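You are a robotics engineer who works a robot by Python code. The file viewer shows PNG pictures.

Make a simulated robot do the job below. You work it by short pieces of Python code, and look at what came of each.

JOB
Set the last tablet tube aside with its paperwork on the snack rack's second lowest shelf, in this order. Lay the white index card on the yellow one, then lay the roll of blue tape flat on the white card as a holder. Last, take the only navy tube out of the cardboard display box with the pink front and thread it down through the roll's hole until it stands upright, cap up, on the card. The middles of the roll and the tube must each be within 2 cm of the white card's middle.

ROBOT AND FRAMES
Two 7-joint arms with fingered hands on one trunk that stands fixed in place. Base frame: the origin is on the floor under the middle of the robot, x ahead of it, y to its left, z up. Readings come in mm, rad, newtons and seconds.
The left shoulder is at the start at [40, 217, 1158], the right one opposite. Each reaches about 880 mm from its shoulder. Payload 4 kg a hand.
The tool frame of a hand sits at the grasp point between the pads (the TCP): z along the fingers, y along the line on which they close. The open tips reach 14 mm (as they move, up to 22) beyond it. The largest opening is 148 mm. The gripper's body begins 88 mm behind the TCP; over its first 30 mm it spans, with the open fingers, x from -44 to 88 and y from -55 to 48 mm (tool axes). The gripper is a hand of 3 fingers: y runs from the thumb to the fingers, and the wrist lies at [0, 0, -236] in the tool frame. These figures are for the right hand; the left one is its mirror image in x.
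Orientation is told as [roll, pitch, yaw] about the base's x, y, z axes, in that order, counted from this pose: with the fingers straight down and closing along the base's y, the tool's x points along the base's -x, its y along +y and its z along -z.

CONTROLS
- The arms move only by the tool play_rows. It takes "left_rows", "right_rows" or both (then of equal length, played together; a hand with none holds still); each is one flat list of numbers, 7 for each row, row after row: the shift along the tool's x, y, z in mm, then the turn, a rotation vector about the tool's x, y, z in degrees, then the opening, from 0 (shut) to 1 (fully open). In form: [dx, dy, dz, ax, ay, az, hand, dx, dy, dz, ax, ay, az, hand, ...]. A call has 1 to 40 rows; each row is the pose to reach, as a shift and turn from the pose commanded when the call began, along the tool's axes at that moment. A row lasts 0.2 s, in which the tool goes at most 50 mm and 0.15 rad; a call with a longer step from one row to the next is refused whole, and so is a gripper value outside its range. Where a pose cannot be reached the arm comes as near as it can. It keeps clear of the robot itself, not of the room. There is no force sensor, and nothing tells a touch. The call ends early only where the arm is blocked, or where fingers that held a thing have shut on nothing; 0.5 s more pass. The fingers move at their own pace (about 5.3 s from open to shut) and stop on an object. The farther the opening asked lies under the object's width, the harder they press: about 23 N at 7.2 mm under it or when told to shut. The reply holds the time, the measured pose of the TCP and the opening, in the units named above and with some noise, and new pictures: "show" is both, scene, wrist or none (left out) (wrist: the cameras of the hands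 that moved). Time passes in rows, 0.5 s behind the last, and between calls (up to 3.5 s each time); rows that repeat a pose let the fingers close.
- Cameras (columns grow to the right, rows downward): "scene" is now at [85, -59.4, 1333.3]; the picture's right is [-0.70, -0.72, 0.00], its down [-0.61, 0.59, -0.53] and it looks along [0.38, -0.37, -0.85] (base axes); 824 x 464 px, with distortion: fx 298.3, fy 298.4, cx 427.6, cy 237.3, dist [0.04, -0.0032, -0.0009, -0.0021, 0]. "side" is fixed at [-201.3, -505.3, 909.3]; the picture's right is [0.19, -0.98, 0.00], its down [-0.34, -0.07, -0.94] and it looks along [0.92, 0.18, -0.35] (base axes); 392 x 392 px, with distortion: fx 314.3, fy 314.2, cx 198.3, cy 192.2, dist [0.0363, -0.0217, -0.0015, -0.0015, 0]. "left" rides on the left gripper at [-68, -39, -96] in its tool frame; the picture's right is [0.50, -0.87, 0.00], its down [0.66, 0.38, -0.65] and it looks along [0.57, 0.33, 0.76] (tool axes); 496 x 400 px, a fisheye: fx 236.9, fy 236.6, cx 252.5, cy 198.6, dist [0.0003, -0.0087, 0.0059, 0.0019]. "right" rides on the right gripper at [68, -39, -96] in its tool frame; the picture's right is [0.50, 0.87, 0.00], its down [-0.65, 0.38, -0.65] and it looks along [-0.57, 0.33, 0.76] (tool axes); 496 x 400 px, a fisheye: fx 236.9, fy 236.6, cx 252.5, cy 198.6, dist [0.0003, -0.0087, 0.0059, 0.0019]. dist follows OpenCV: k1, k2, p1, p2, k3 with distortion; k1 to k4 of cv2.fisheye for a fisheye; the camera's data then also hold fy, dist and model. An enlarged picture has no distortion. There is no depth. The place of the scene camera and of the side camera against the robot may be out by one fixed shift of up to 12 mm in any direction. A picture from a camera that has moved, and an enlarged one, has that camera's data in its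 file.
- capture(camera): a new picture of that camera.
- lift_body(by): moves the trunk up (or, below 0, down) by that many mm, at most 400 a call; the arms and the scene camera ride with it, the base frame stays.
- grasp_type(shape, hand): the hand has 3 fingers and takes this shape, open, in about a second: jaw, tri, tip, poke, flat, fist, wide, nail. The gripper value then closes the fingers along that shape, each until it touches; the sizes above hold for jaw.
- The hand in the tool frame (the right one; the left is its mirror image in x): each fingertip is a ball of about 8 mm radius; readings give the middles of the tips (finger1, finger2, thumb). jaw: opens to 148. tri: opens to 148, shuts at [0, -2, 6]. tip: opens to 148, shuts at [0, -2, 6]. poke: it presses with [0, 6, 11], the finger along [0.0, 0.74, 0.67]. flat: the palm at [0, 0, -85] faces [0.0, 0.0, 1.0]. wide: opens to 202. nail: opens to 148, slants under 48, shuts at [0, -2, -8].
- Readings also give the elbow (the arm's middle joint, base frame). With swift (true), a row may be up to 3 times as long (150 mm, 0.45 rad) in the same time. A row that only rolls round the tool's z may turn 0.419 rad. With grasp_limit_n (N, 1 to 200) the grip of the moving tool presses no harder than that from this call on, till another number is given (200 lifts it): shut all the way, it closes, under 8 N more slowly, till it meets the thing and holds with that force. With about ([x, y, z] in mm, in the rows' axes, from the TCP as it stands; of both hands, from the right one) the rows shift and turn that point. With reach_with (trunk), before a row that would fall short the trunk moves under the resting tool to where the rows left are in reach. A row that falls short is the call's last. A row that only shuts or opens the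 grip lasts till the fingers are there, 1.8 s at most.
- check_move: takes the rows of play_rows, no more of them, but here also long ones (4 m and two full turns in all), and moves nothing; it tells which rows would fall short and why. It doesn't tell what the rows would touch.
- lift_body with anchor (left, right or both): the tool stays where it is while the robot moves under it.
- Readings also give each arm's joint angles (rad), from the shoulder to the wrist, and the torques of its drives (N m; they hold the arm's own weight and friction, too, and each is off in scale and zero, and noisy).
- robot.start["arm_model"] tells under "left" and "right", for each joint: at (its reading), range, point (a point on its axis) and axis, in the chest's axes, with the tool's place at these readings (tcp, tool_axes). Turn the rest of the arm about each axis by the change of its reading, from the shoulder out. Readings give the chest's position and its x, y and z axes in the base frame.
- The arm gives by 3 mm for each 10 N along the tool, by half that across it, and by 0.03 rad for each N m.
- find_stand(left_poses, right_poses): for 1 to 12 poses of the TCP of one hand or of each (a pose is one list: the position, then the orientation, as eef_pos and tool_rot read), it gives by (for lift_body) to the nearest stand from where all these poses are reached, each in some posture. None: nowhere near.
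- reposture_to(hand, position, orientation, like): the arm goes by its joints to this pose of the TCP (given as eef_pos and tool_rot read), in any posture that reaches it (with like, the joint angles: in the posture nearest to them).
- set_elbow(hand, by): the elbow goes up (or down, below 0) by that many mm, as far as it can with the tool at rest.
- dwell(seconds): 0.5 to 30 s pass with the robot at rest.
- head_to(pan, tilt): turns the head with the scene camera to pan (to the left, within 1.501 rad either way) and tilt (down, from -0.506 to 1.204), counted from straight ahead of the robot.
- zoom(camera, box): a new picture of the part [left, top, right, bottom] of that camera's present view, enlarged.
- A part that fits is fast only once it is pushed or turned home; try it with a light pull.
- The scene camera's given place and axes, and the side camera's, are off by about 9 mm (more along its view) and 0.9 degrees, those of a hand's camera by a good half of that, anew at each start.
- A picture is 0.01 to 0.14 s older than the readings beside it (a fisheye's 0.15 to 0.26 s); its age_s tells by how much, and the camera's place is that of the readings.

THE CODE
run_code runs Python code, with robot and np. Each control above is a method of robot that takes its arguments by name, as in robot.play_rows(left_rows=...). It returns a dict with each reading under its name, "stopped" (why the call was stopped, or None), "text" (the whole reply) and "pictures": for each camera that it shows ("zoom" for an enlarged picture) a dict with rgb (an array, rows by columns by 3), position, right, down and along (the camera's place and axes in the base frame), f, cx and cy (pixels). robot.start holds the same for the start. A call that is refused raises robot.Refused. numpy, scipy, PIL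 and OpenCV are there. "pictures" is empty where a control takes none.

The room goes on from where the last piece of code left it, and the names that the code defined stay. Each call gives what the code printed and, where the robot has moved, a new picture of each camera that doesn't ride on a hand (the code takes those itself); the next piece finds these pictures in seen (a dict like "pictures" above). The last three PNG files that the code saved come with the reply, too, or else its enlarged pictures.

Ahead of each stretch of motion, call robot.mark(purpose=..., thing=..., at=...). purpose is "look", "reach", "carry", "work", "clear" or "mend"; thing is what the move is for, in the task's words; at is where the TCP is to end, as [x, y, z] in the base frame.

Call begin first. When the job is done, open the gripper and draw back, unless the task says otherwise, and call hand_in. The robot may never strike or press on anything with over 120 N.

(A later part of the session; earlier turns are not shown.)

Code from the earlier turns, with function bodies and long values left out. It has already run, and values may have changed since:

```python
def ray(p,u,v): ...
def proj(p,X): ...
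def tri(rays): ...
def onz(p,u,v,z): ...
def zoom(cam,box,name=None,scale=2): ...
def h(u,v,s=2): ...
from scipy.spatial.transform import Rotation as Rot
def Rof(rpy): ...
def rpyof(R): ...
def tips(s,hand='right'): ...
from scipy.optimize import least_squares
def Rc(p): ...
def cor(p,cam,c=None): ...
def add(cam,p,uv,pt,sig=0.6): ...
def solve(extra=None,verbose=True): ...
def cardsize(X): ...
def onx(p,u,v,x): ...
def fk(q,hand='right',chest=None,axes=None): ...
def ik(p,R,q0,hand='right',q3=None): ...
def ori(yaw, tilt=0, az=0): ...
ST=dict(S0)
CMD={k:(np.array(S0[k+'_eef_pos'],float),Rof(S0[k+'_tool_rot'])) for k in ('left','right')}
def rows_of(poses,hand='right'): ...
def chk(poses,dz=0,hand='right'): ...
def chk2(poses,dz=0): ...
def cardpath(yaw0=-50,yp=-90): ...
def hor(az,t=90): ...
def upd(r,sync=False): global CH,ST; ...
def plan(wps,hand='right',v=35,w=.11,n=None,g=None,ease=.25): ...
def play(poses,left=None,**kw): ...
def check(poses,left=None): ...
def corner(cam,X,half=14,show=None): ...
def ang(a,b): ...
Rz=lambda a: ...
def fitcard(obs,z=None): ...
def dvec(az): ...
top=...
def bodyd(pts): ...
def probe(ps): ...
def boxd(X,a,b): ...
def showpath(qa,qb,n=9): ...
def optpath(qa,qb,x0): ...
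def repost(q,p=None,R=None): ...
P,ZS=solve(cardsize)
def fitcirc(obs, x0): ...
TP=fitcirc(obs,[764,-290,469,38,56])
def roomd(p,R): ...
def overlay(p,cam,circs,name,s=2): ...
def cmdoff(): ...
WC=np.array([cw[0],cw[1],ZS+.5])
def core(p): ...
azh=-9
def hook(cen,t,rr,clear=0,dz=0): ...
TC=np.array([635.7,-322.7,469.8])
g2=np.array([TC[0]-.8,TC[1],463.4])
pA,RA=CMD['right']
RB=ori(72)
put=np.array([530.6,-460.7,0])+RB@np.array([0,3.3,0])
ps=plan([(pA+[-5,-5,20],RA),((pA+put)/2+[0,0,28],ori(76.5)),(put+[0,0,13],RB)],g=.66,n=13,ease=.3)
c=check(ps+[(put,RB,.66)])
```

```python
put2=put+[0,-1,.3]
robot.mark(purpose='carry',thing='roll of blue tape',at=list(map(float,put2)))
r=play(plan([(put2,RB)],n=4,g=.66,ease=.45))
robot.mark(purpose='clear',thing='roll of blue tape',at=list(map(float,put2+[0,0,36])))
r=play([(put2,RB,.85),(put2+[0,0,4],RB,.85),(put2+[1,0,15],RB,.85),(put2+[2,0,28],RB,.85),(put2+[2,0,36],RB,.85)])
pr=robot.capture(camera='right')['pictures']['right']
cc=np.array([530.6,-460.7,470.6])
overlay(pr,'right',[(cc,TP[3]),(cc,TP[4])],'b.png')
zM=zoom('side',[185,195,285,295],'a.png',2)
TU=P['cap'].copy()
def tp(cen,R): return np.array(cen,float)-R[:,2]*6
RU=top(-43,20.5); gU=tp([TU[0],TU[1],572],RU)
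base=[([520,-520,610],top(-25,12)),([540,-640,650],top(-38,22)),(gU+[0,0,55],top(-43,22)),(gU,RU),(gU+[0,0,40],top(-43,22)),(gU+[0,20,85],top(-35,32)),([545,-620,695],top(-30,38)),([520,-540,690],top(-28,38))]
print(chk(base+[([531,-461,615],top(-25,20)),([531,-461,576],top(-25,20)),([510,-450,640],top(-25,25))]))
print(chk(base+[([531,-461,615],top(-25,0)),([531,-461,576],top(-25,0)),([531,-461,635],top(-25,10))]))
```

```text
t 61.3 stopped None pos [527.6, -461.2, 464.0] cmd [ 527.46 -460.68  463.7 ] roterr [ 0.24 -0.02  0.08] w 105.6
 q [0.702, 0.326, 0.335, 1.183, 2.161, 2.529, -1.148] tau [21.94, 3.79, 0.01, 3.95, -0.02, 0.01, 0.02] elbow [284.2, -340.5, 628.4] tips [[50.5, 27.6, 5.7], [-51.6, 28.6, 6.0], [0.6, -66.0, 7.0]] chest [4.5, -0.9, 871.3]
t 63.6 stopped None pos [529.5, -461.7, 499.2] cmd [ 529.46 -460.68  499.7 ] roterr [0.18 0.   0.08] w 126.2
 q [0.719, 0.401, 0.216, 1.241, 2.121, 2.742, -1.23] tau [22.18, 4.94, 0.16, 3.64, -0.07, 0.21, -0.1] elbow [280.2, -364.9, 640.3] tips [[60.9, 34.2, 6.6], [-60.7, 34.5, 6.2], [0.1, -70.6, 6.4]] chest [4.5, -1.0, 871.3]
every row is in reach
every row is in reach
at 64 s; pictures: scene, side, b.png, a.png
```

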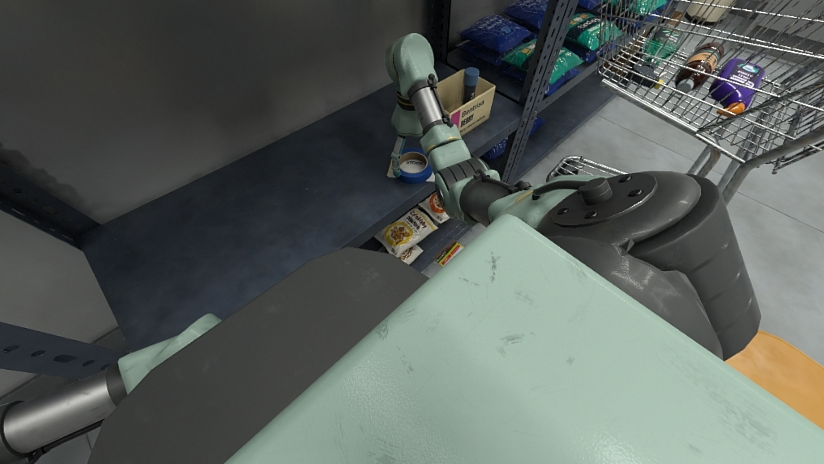

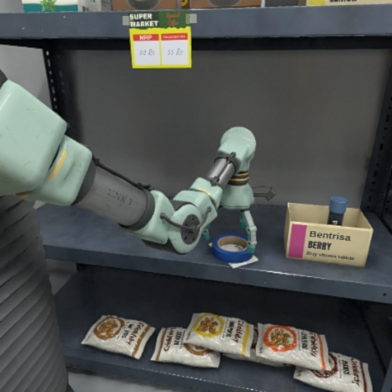

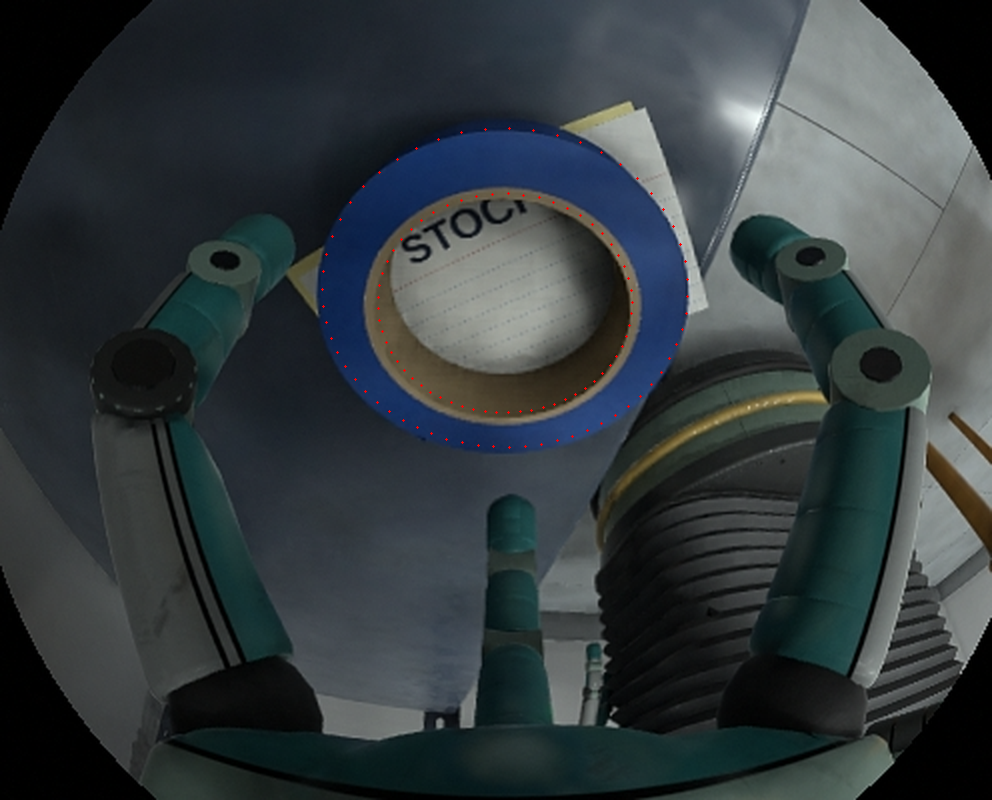

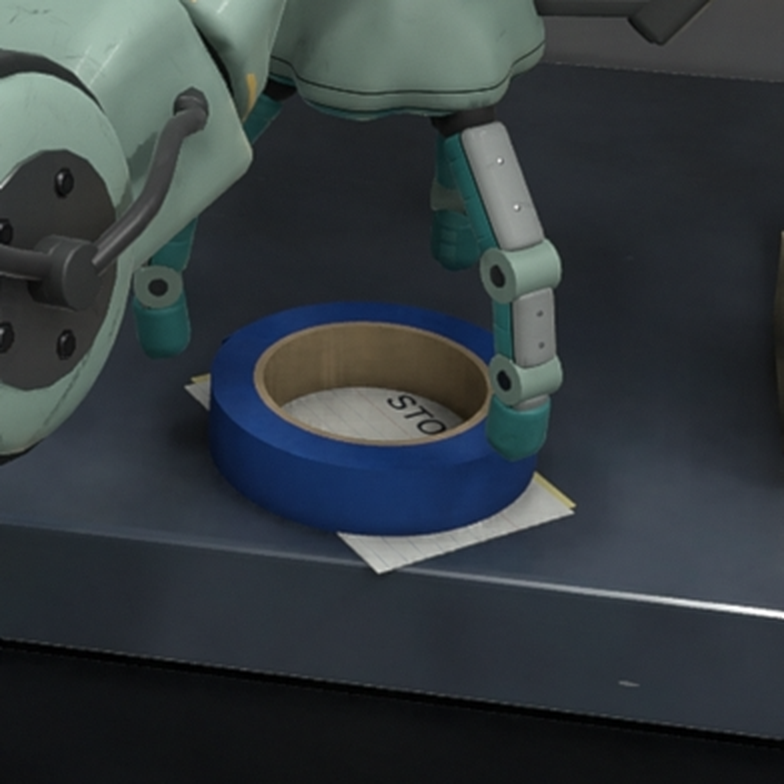

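```python
def handpts(rr):
    U=np.array([[.866,.5],[-.866,.5],[0,-1]]); k=(82-rr)/55
    L=[[*(u*rr),6,10] for u in U]+[[*(u*(rr+21*k)),-12,12] for u in U]+[[*(u*(65+(rr-27)*.25)),-46,13] for u in U]
    return np.array(L+[[0,0,-110,55],[78,-45,-108,25],[0,0,-236,55]],float)
pA,RA=CMD['right']
hv=gU+[-7,7,60]
ps=plan([(pA+[-2,-25,70],top(-22,8)),([535,-580,630],top(-33,18)),(hv,top(-43,21))],g=.43,n=14)
c=check(ps+[(gU,RU,.43)]); HP=handpts(70); print(c,[round(roomd(p,R)) for p,R,g in ps])
if c.startswith('every'):
    robot.mark(purpose='reach',thing='navy tube',at=list(map(float,gU)))
    r=play(ps)
    pr=robot.capture(camera='right')['pictures']['right']
    overlay(pr,'right',[(TU,20),(TU-[0,0,31],20)],'b.png')
    zM=zoom('side',[275,150,392,270],'a.png',2)
```

```text
every row is in reach [46, 60, 80, 81, 72, 66, 53, 48, 46, 44, 44, 44, 44, 44]
t 67.6 stopped None pos [555.4, -702.7, 638.4] cmd [ 554.24 -702.    637.62] roterr [ 0.22 -0.01  0.33] w 63.6
 q [1.15, 0.646, 0.492, 0.747, 2.313, 1.957, -0.74] tau [21.49, 3.91, -1.56, 4.12, -0.12, -0.05, -0.08] elbow [307.8, -447.4, 780.0] tips [[33.8, 20.3, 6.1], [-33.6, 20.0, 6.2], [-0.2, -39.7, 5.8]] chest [4.4, -1.9, 872.2]
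at 68 s; pictures: scene, side, b.png, a.png
```

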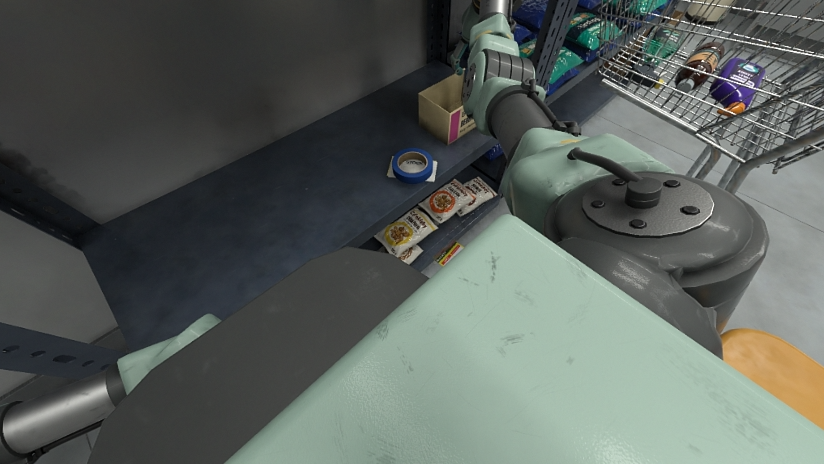

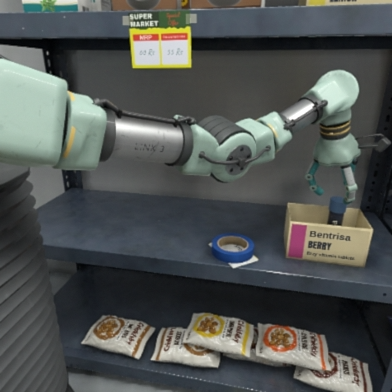

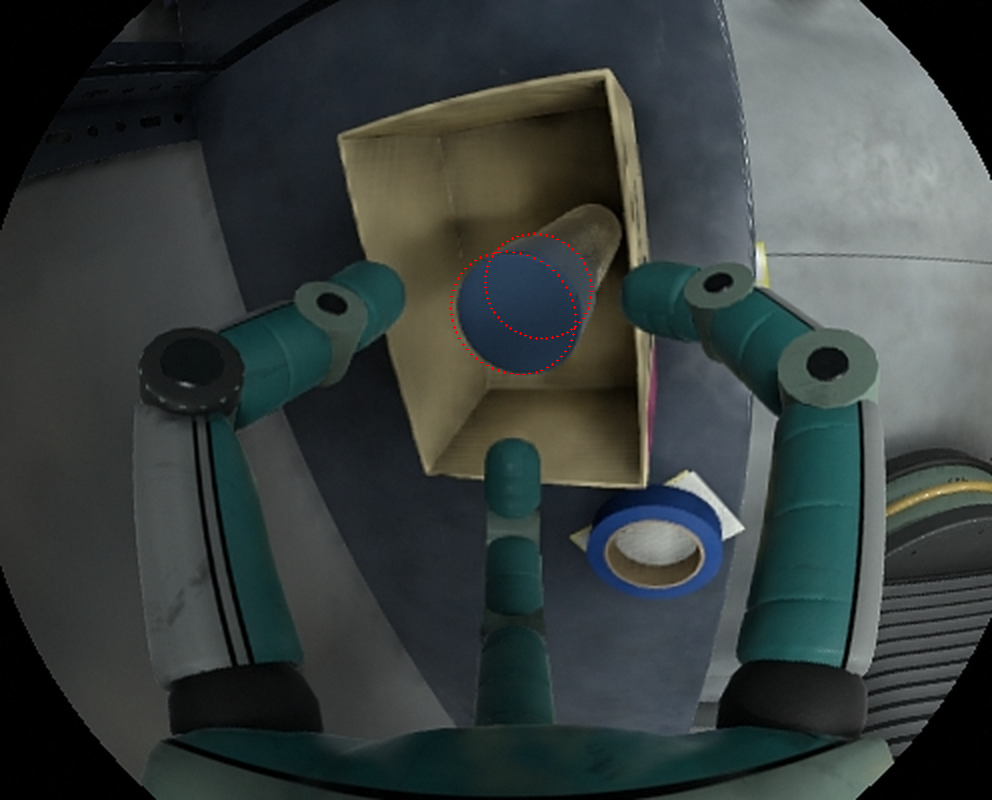

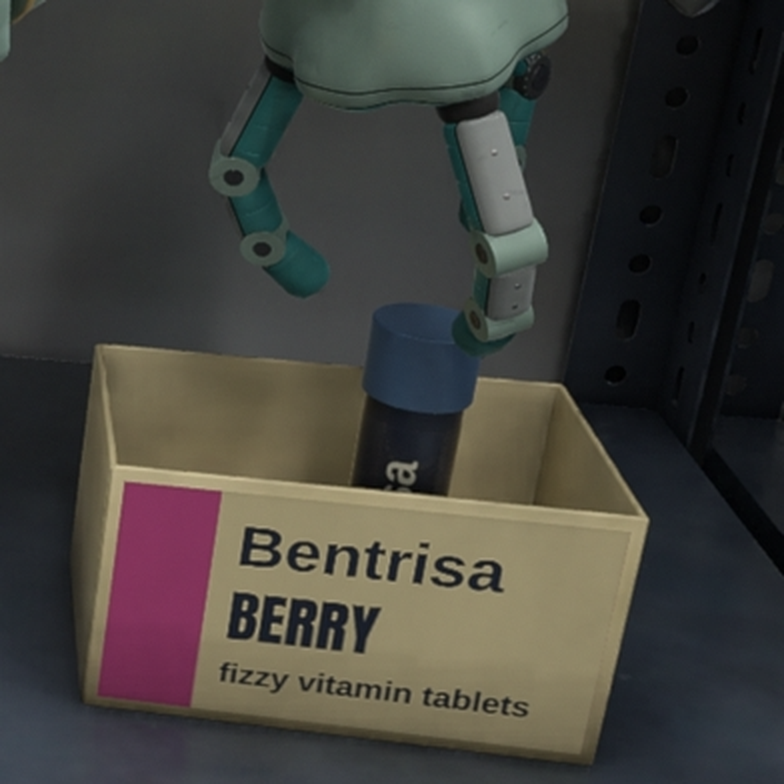

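```python
TU=np.array([562.0,-710.4,607.7]); RU=top(-43,20); gU=tp([TU[0],TU[1],573],RU)
ps=plan([(gU+[-1.5,1.5,40],top(-43,20.3)),(gU,RU)],n=7,g=.41,ease=.4)
c=check(ps); print(c)
if c.startswith('every'):
    robot.mark(purpose='reach',thing='navy tube',at=list(map(float,gU)))
    r=play(ps); print(tips(ST))
    if np.linalg.norm(ST['right_eef_pos']-gU)<5:
        r=play([(gU,RU,.12),(gU,RU,.12)],grasp_limit_n=11)
    pr=robot.capture(camera='right')['pictures']['right']
    overlay(pr,'right',[(TU,20),(TU-[0,0,31],20),(TU-[0,0,160],18.5)],'b.png')
    zM=zoom('side',[275,150,392,270],'a.png',2)
```

```text
every row is in reach
t 69.4 stopped None pos [561.6, -708.6, 578.0] cmd [ 560.5  -709.    578.64] roterr [ 0.05 -0.2   0.27] w 59.7
 q [1.152, 0.644, 0.583, 0.538, 2.368, 1.676, -0.614] tau [22.55, 4.54, -1.39, 3.97, -0.02, -0.23, 0.0] elbow [310.1, -448.9, 780.8] tips [[33.0, 19.4, 5.9], [-33.4, 19.2, 6.3], [-0.1, -39.1, 5.3]] chest [4.4, -1.9, 872.2]
[[ 527.34 -721.83  565.69]
 [ 572.64 -673.27  565.58]
 [ 589.96 -734.7   586.47]]
t 71.9 stopped None pos [561.2, -708.5, 578.3] cmd [ 560.5  -709.    578.64] roterr [-0.03 -0.28  0.27] w 30.5
 q [1.145, 0.642, 0.583, 0.553, 2.367, 1.686, -0.62] tau [22.41, 4.08, -1.49, 4.65, -0.05, -0.17, -0.07] elbow [310.8, -445.7, 777.2] tips [[20.0, 12.9, 5.8], [-20.5, 12.0, 5.5], [-0.5, -18.6, 4.6]] chest [4.5, -2.1, 872.2]
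at 72 s; pictures: scene, side, b.png, a.png
```

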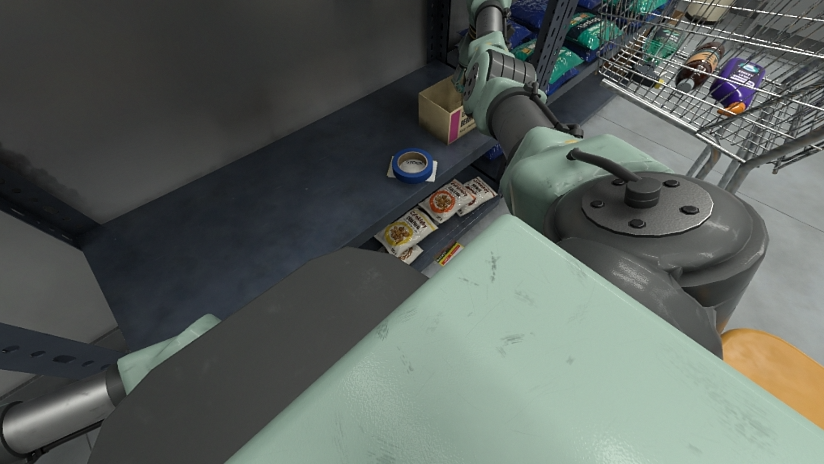

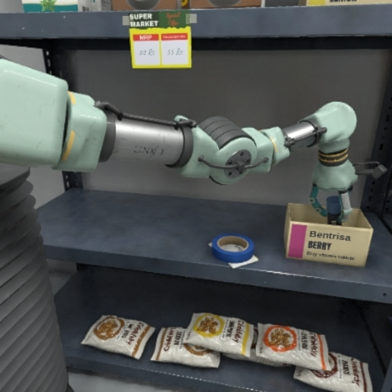

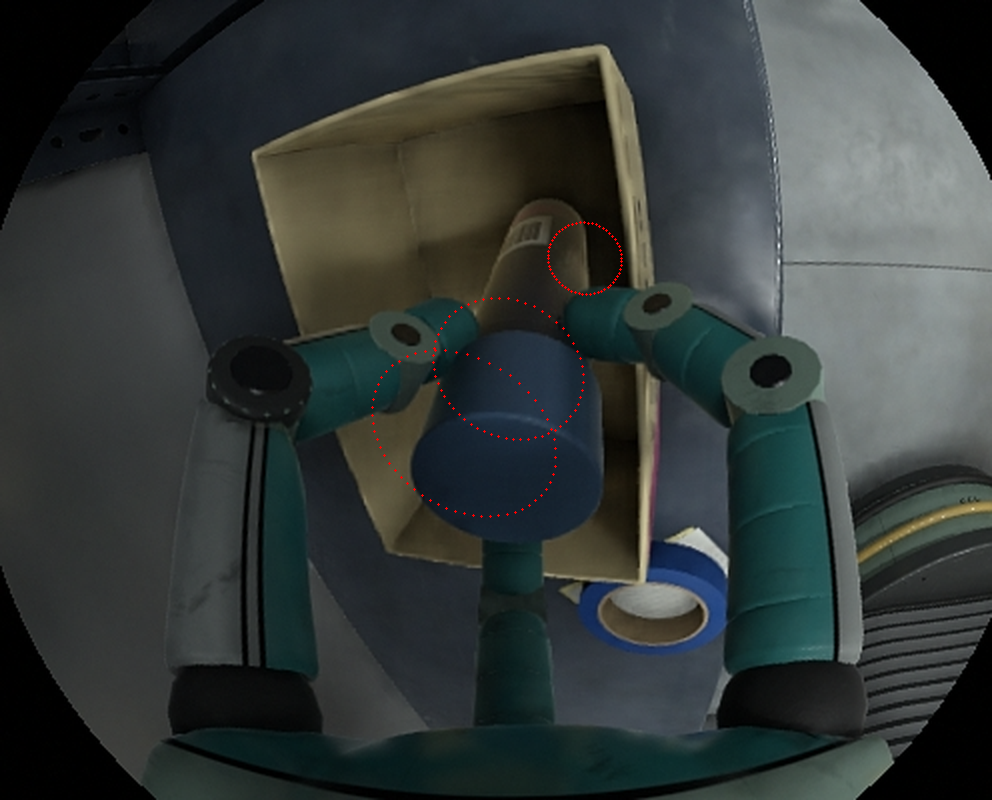

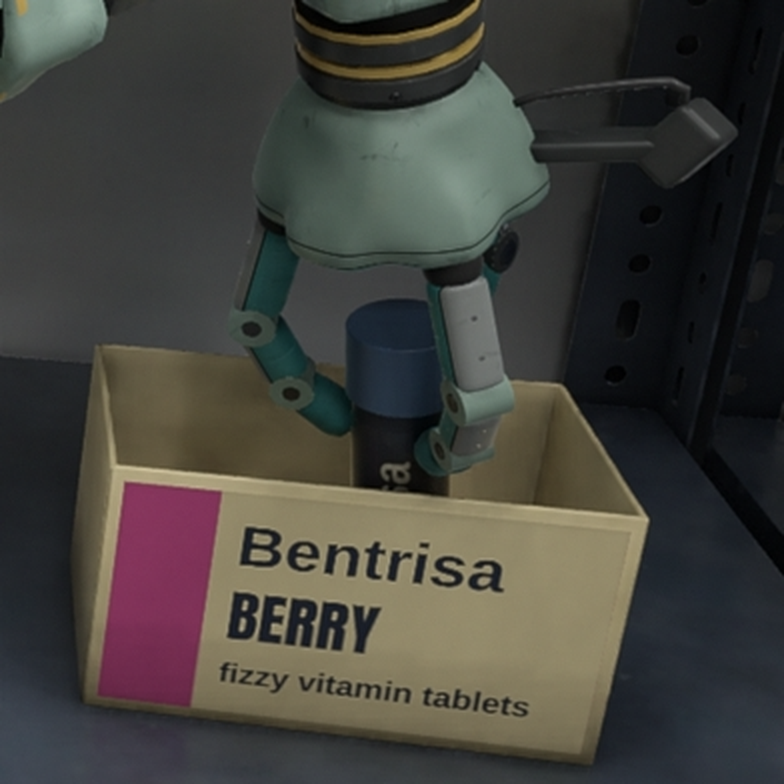

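```python
pA,RA=CMD['right']
hvT=tp([530.6,-460.7,612],top(-28,4))
wps=[(pA+[-2,2,42],top(-42,22)),([549,-690,660],top(-36,31)),([535,-645,690],top(-31,37)),([510,-550,690],top(-28,35)),([512,-478,655],top(-28,20)),(hvT,top(-28,4))]
ps=plan(wps,g=.12,v=24,w=.07)
HP=handpts(24)
walls=[([529,-790,446],[533,-600,551.5]),([651,-790,446],[656,-600,551.5]),([529,-604,446],[656,-600,551.5]),([529,-790,446],[656,-786,551.5])]
def tubed(p,R,off):
    ax=R@Rot.from_euler('x',-off,degrees=True).apply([0,0,1]); g=p+R[:,2]*6
    e1=R[:,0]; e2=np.cross(ax,e1); t=np.linspace(0,2*np.pi,16)
    X=np.array([g+ax*s+18.5*(np.cos(a)*e1+np.sin(a)*e2) for s in np.linspace(0,126,22) for a in t])
    return round(min(boxd(X,a,b).min() for a,b in walls)),round(X[:,2].min())
q=np.array(ST['right_joint angles'])
ok=True
for p,R,g in ps:
    q,e=ik(p,R,q); a,b=tubed(p,R,-2),tubed(p,R,10); print(p.round(),a,b,round(roomd(p,R)),q,fk(q)[2][3].round())
    ok&=min(a[0],b[0])>=9 and roomd(p,R)>8
c=check(ps); print(len(ps),c,ok)
if c.startswith('every') and ok:
    robot.mark(purpose='carry',thing='navy tube',at=[530.6,-460.7,578])
    r=play(ps)
    pr=robot.capture(camera='right')['pictures']['right']
    overlay(pr,'right',[(cc,TP[3])],'b.png')
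    zM=zoom('side',[170,140,310,280],'a.png',2)
    zP=zoom('scene',[330,75,510,195],'c.png',1)
```

```text
[ 560. -709.  586.] (18, 457) (14, 453) 14 [ 1.18  0.65  0.57  0.5   2.36  1.66 -0.6 ] [ 309. -451.  789.]
[ 560. -709.  596.] (20, 467) (15, 463) 24 [ 1.17  0.64  0.57  0.56  2.35  1.71 -0.63] [ 309. -449.  786.]
[ 559. -708.  608.] (24, 480) (17, 476) 36 [ 1.16  0.64  0.55  0.62  2.34  1.77 -0.67] [ 310. -447.  782.]
[ 558. -707.  622.] (26, 494) (19, 489) 50 [ 1.14  0.63  0.54  0.7   2.34  1.83 -0.71] [ 310. -446.  777.]
[ 556. -704.  634.] (26, 508) (22, 502) 53 [ 1.08  0.62  0.54  0.84  2.35  1.91 -0.78] [ 306. -442.  760.]
[ 553. -698.  647.] (30, 523) (25, 516) 46 [ 1.01  0.6   0.55  1.    2.37  1.99 -0.84] [ 301. -438.  741.]
[ 549. -690.  660.] (28, 539) (30, 531) 40 [ 0.95  0.59  0.55  1.15  2.39  2.06 -0.9 ] [ 293. -434.  723.]
[ 544. -675.  676.] (36, 558) (35, 548) 32 [ 0.89  0.59  0.54  1.29  2.41  2.16 -0.95] [ 286. -433.  708.]
[ 537. -653.  689.] (48, 573) (39, 562) 32 [ 0.83  0.58  0.52  1.44  2.42  2.26 -0.99] [ 276. -431.  692.]
[ 531. -632.  690.] (53, 575) (36, 564) 37 [ 0.77  0.58  0.5   1.55  2.41  2.34 -1.  ] [ 266. -430.  678.]
[ 523. -610.  690.] (40, 575) (23, 564) 40 [ 0.72  0.59  0.46  1.64  2.4   2.45 -1.  ] [ 255. -432.  669.]
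[ 516. -586.  690.] (25, 574) (12, 564) 43 [ 0.67  0.61  0.41  1.73  2.38  2.55 -0.99] [ 243. -437.  662.]
[ 511. -563.  690.] (23, 574) (15, 563) 45 [ 0.64  0.63  0.36  1.81  2.37  2.64 -0.97] [ 234. -442.  658.]
[ 510. -542.  689.] (28, 571) (24, 561) 40 [ 0.63  0.67  0.28  1.84  2.36  2.73 -0.94] [ 230. -450.  663.]
[ 510. -520.  683.] (37, 561) (42, 553) 31 [ 0.65  0.72  0.16  1.84  2.36  2.84 -0.91] [ 228. -460.  674.]
[ 511. -498.  672.] (55, 546) (66, 540) 27 [ 0.67  0.76  0.04  1.82  2.44  2.86 -0.79] [ 226. -470.  685.]
[ 512. -483.  660.] (74, 532) (86, 527) 27 [ 0.69  0.79 -0.06  1.79  2.52  2.86 -0.71] [ 228. -475.  693.]
[ 513. -474.  650.] (86, 520) (98, 517) 28 [ 0.73  0.8  -0.13  1.74  2.58  2.86 -0.67] [ 232. -477.  701.]
[ 516. -469.  642.] (96, 510) (108, 509) 30 [ 0.77  0.8  -0.19  1.67  2.62  2.86 -0.65] [ 239. -476.  708.]
[ 519. -465.  635.] (103, 502) (115, 502) 35 [ 0.8   0.8  -0.24  1.61  2.65  2.86 -0.65] [ 247. -474.  713.]
[ 523. -462.  629.] (108, 496) (120, 496) 40 [ 0.83  0.79 -0.27  1.54  2.66  2.86 -0.66] [ 254. -471.  717.]
[ 526. -461.  624.] (111, 491) (122, 491) 44 [ 0.86  0.78 -0.29  1.49  2.67  2.86 -0.67] [ 260. -467.  721.]
[ 529. -461.  620.] (113, 487) (123, 487) 47 [ 0.88  0.77 -0.31  1.44  2.68  2.86 -0.69] [ 264. -465.  723.]
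[ 530. -461.  618.] (115, 485) (124, 485) 49 [ 0.89  0.76 -0.32  1.41  2.68  2.86 -0.69] [ 268. -463.  725.]
24 every row is in reach True
t 78.1 stopped None pos [530.7, -460.5, 616.3] cmd [ 530.23 -460.5   617.99] roterr [-0.01 -0.14  0.17] w 29.0
 q [0.885, 0.775, -0.323, 1.433, 2.684, 2.871, -0.695] tau [20.7, 5.12, 4.36, 2.53, -0.15, 0.01, 0.0] elbow [265.2, -463.2, 727.2] tips [[19.6, 13.2, 6.9], [-20.8, 12.4, 5.6], [-0.9, -19.0, 5.8]] chest [4.4, -1.7, 872.2]
at 78 s; pictures: scene, side, b.png, a.png, c.png
```

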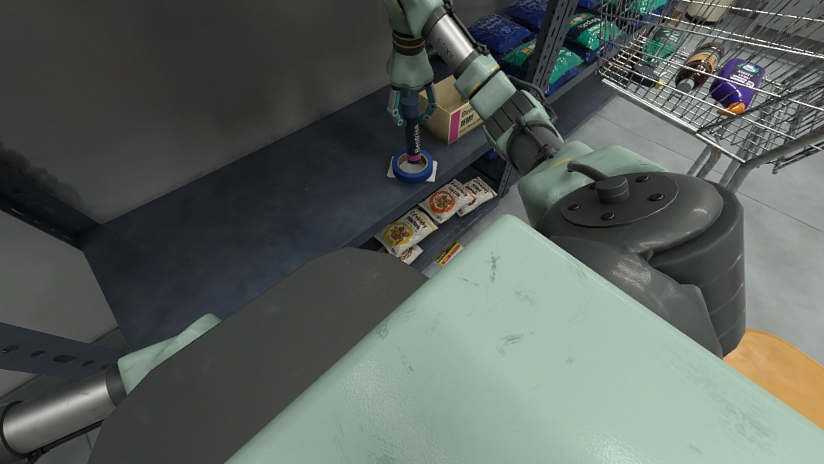

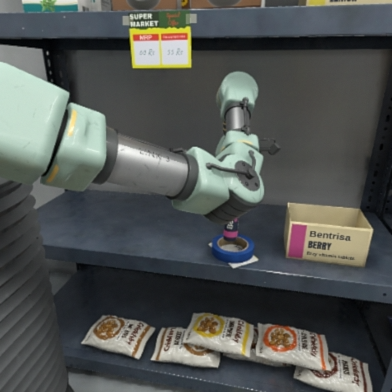

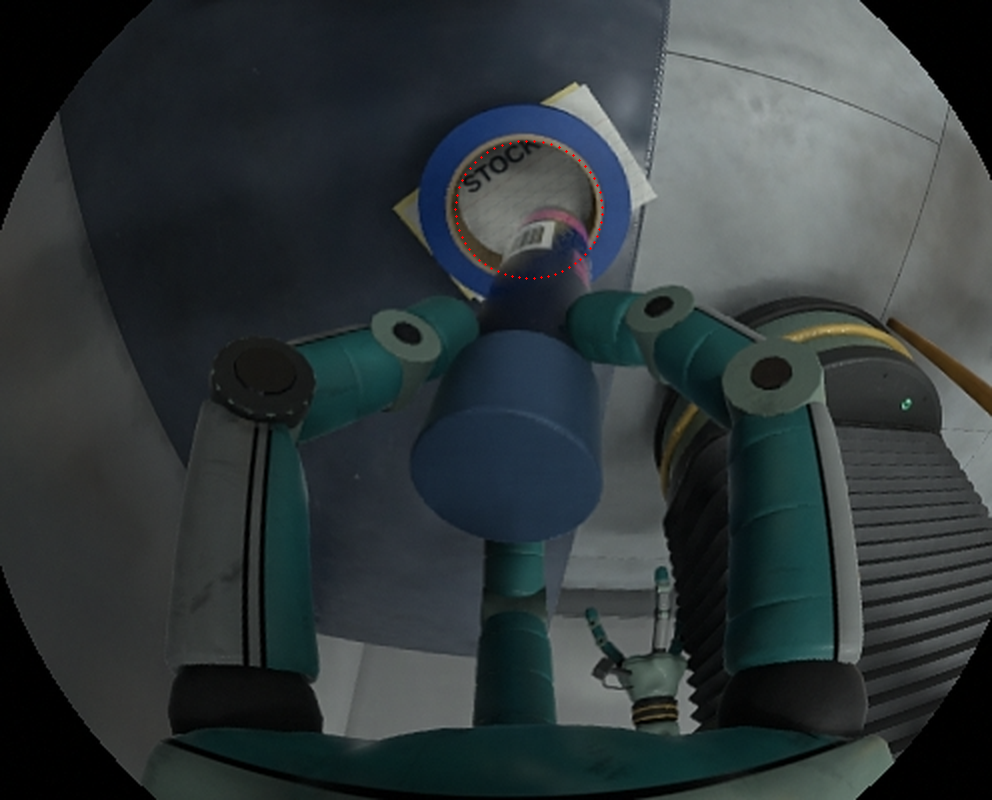

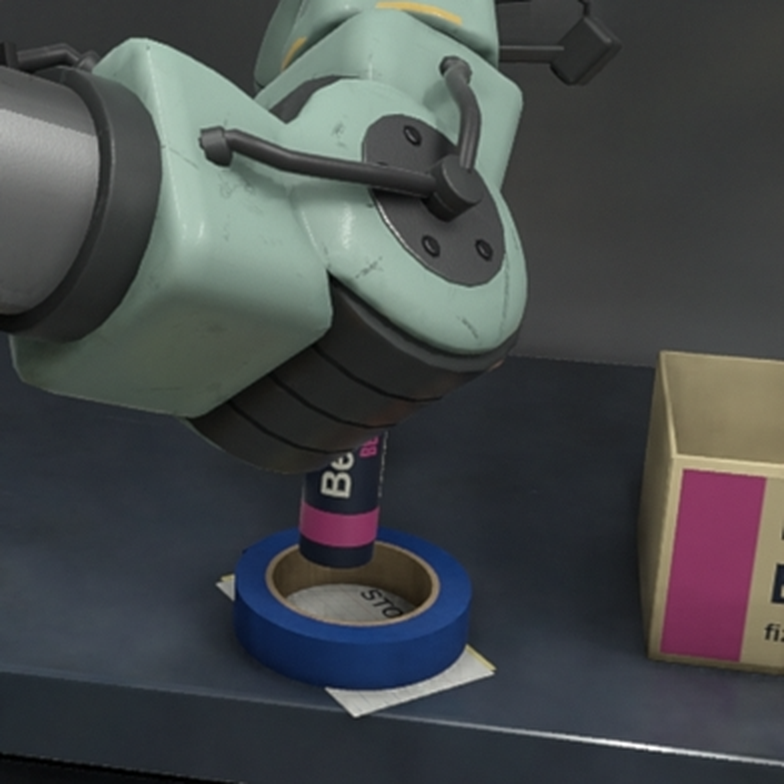

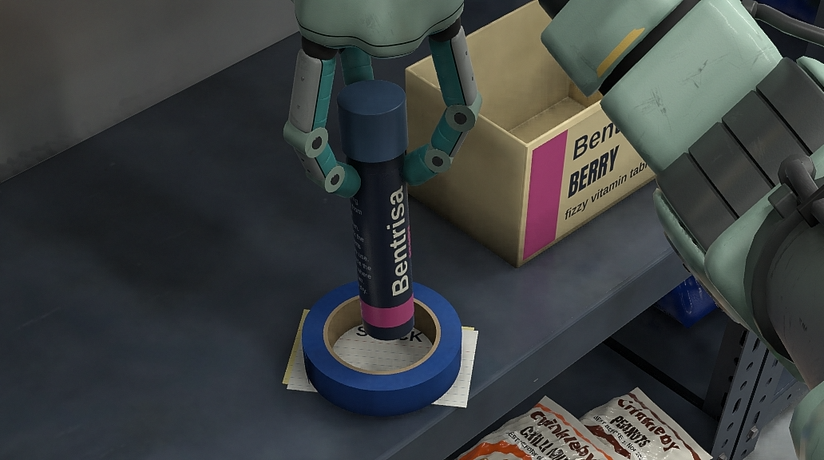

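```python
z1=zoom('scene',[355,90,475,180],'a.png',2)
z2=zoom('side',[200,205,266,271],'b.png',2)
z3=zoom('right',[165,90,355,280],'c.png',2)
```

```text
at 78 s; pictures: a.png, b.png, c.png
```

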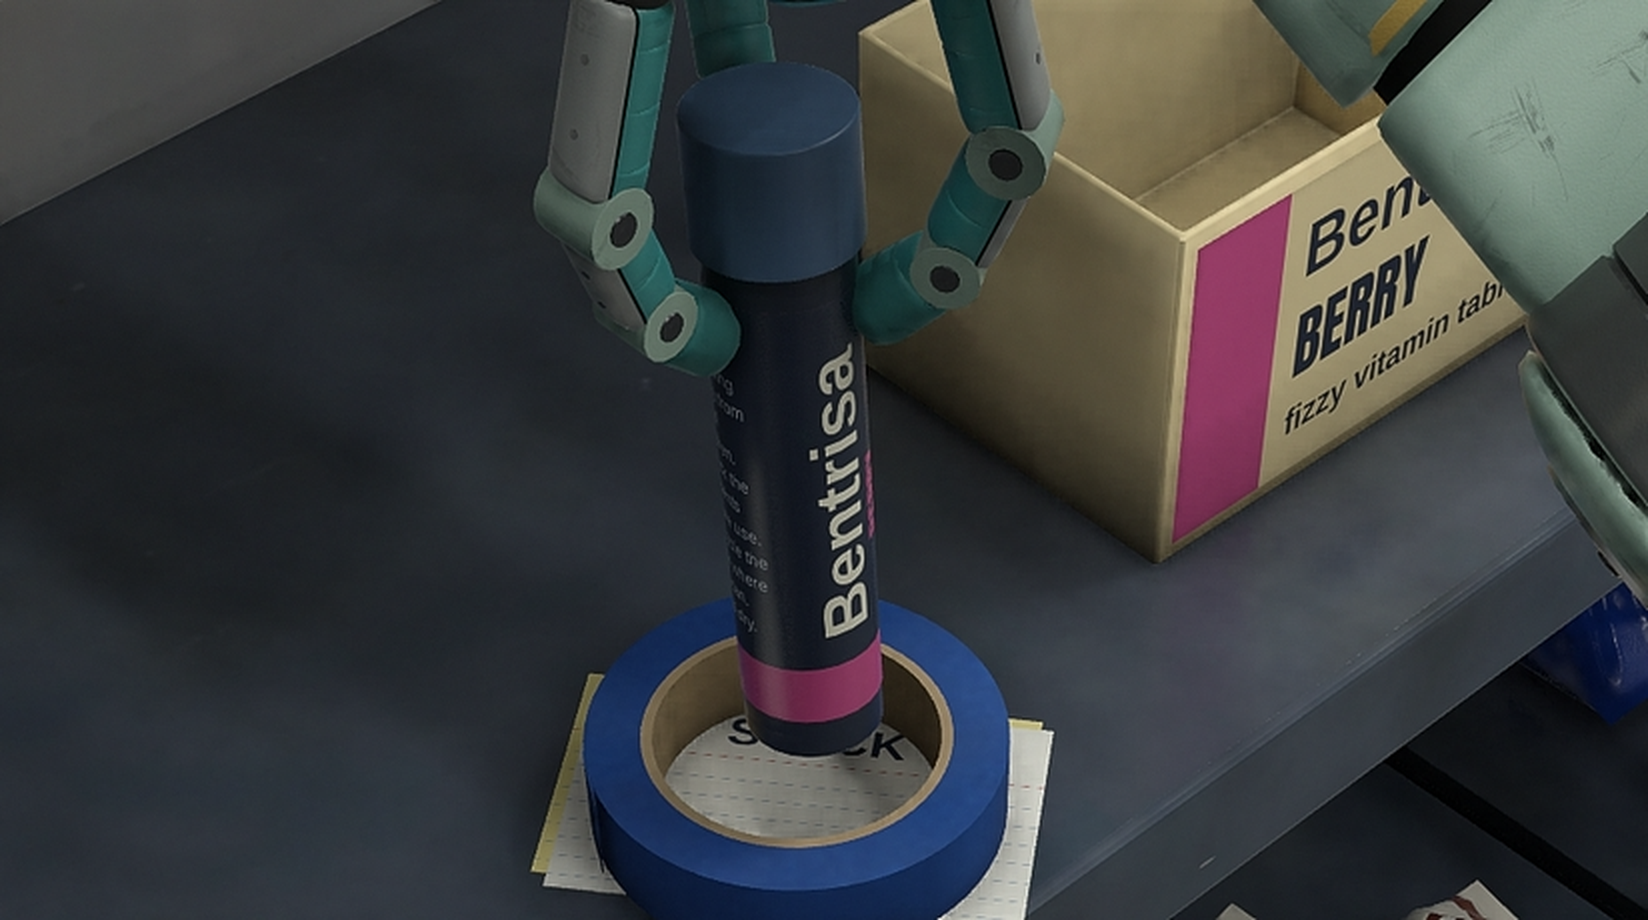

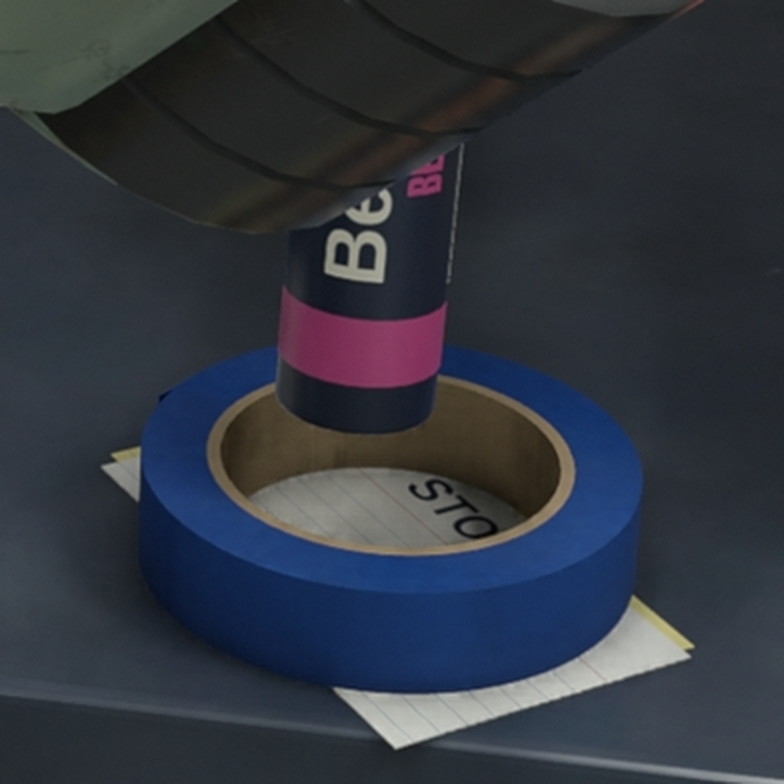

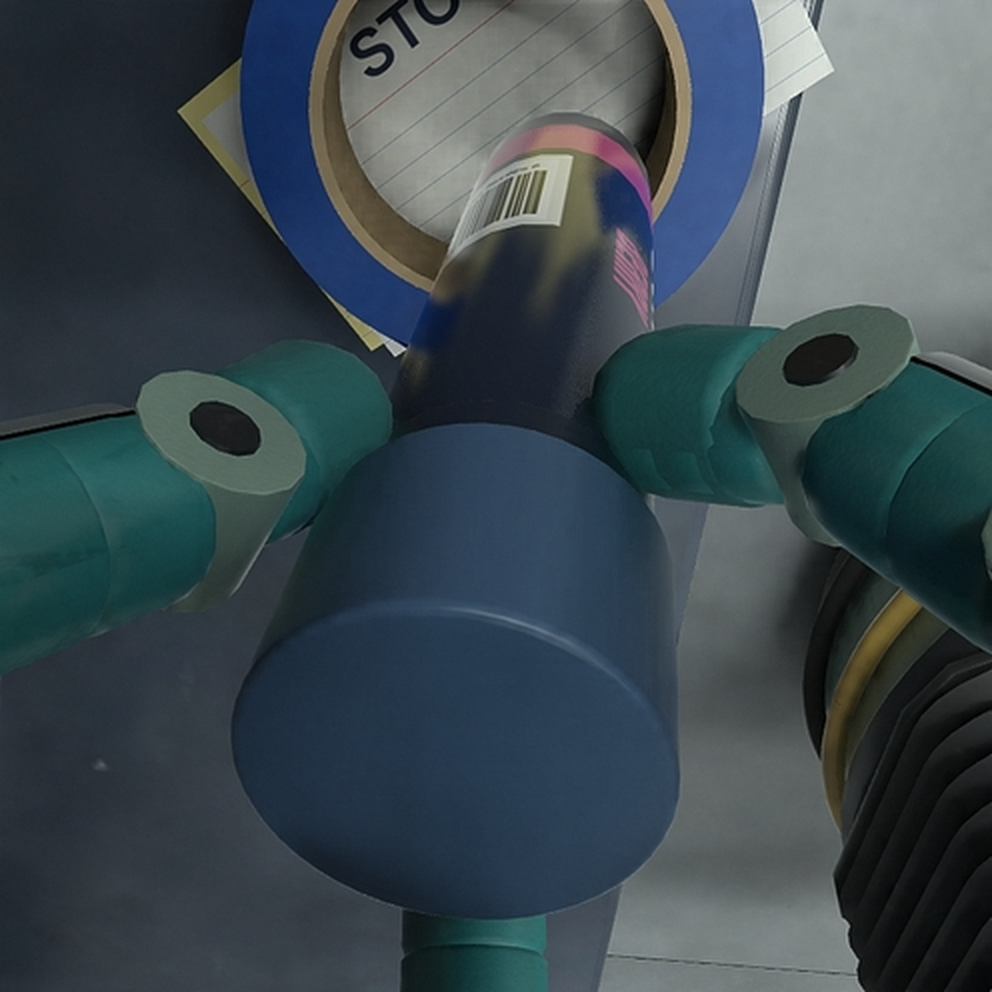

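```python
c1,c2_,c3=cor(z1,'scene'),cor(z2,'side'),cor(z3,'right')
def fittube(sil,rim,x0):
    def f(x):
        B=x[:3]; a=np.array([x[3],x[4],1]); a/=np.linalg.norm(a); L,rb,rc=x[5:]; r=[]
        for p,uv,k in sil:
            o,d=ray(p,*h(*uv)); n=np.cross(d,a); r.append(abs((o-B)@n)/np.linalg.norm(n)-(rb,rc)[k])
        for p,uv,k in rim:
            o,d=ray(p,*h(*uv)); Cc=B+a*L*k; X=o+d*((Cc-o)@a)/(d@a); r.append(.6*(np.linalg.norm(X-Cc)-(rb,rc)[k]+.3))
        r.append((L-160)/3)
        return r
    s=least_squares(f,x0); x=s.x; print('foot',x[:3],'lean deg',np.degrees(x[3:5]),'L,rb,rc',x[5:],np.round(s.fun,1)); return x
sil=[(c1,q,0) for q in [(739,650),(882,650),(871,420)]]+[(c1,q,1) for q in [(684,180),(863,170)]]+[(c2_,q,0) for q in [(281,310),(443,330),(463,160)]]+[(c3,q,0) for q in [(470,200),(420,320),(654,240),(654,320)]]+[(c3,q,1) for q in [(270,625),(679,720)]]
rim=[(c1,q,0) for q in [(810,756),(770,746),(860,744)]]+[(c2_,q,0) for q in [(360,433),(305,421),(415,424)]]+[(c3,q,0) for q in [(565,111),(520,125),(620,132)]]
rim+=[(c1,q,1) for q in [(780,61),(770,154),(700,80),(840,78)]]+[(c3,q,1) for q in [(490,918),(232,730),(420,604),(300,853),(630,879)]]
xt=fittube(sil,rim,[525,-455,485,0,0,160,18.5,20])
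fitcard([('TR',c1,h(1054,731)),('BL',c1,h(542,885)),('BL',c2_,h(100,466)),('BR',c2_,h(395,750)),('TR',c2_,h(691,656)),('BR',c3,h(834,70))],ZS+.5)
obs=[(c1,h(*q),0) for q in [(640,738),(953,735),(797,848)]]+[(c2_,h(*q),0) for q in [(207,452),(576,470),(395,556)]]
T3=fitcirc(obs,[530,-460,470,41])
```

```text
foot [ 517.71 -453.77  493.39] lean deg [ 4.88 -1.87] L,rb,rc [158.27  17.75  19.49] [-0.2  0.1  0.3  0.2 -0.4  0.1 -0.4  0.2  0.2 -0.  -0.  -0.  -0.   0.4 -0.1 -0.3  0.   0.1  0.3 -0.5  0.1  0.1 -0.2  0.1 -0.2  0.3 -0.4 -0.2  0.   0.2 -0.3  0.2 -0.6]
centre [ 530.75 -460.78] angle -141.7094138997326 res [0.42 0.77 0.44 1.04 0.34 0.67] {'TL': array([ 604.2 , -451.33]), 'TR': array([ 504.52, -530.03]), 'BR': array([ 457.3 , -470.22]), 'BL': array([ 556.98, -391.52])}
[ 533.32 -461.14  470.31   41.09] [-0.1 -0.1 -0.1  0.2  0.   0.1]
at 78 s; pictures: none, as the robot has not moved
```

```python
pA,RA=CMD['right']; B=xt[:3]; a=np.array([xt[3],xt[4],1]); a/=np.linalg.norm(a)
rv=np.cross(a,[0,0,1]); rv*=np.arcsin(np.linalg.norm(rv))/np.linalg.norm(rv)
pm=np.array(ST['right_eef_pos']); off=pA-pm
F=np.array([531.3,-460.8,446.2]); ps=[]
for s,u in zip((.15,.45,.75,.93,1,1,1,1,1,1),(.03,.1,.2,.33,.48,.63,.77,.88,.955,1)):
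    M=Rot.from_rotvec(rv*s).as_matrix(); foot=np.array([*(B[:2]+(F[:2]-B[:2])*s),B[2]+(F[2]-.6-B[2])*u])
    ps.append((foot+M@(pm-B)+off,M@RA,.12))
c=check(ps); print(c,ps[-1][0])
if c.startswith('every'):
    robot.mark(purpose='carry',thing='navy tube',at=list(map(float,ps[-1][0])))
    r=play(ps)
    z1=zoom('scene',[355,100,475,190],'a.png',2)
    z2=zoom('side',[200,205,266,271],'b.png',2)
    z3=zoom('right',[165,90,355,280],'c.png',2)
```

```text
every row is in reach [ 533.34 -463.52  571.  ]
t 80.8 stopped None pos [531.9, -464.7, 571.9] cmd [ 533.34 -463.52  571.  ] roterr [0.13 0.26 0.14] w 29.3
 q [0.71, 0.668, -0.11, 1.499, 2.62, 2.695, -0.648] tau [20.44, 6.02, 2.95, 2.92, -0.12, 0.13, -0.04] elbow [253.3, -439.0, 673.1] tips [[19.6, 13.2, 6.9], [-20.8, 12.4, 5.6], [0.1, -18.8, 4.8]] chest [4.2, -1.5, 872.2]
at 81 s; pictures: scene, side, a.png, b.png, c.png
```

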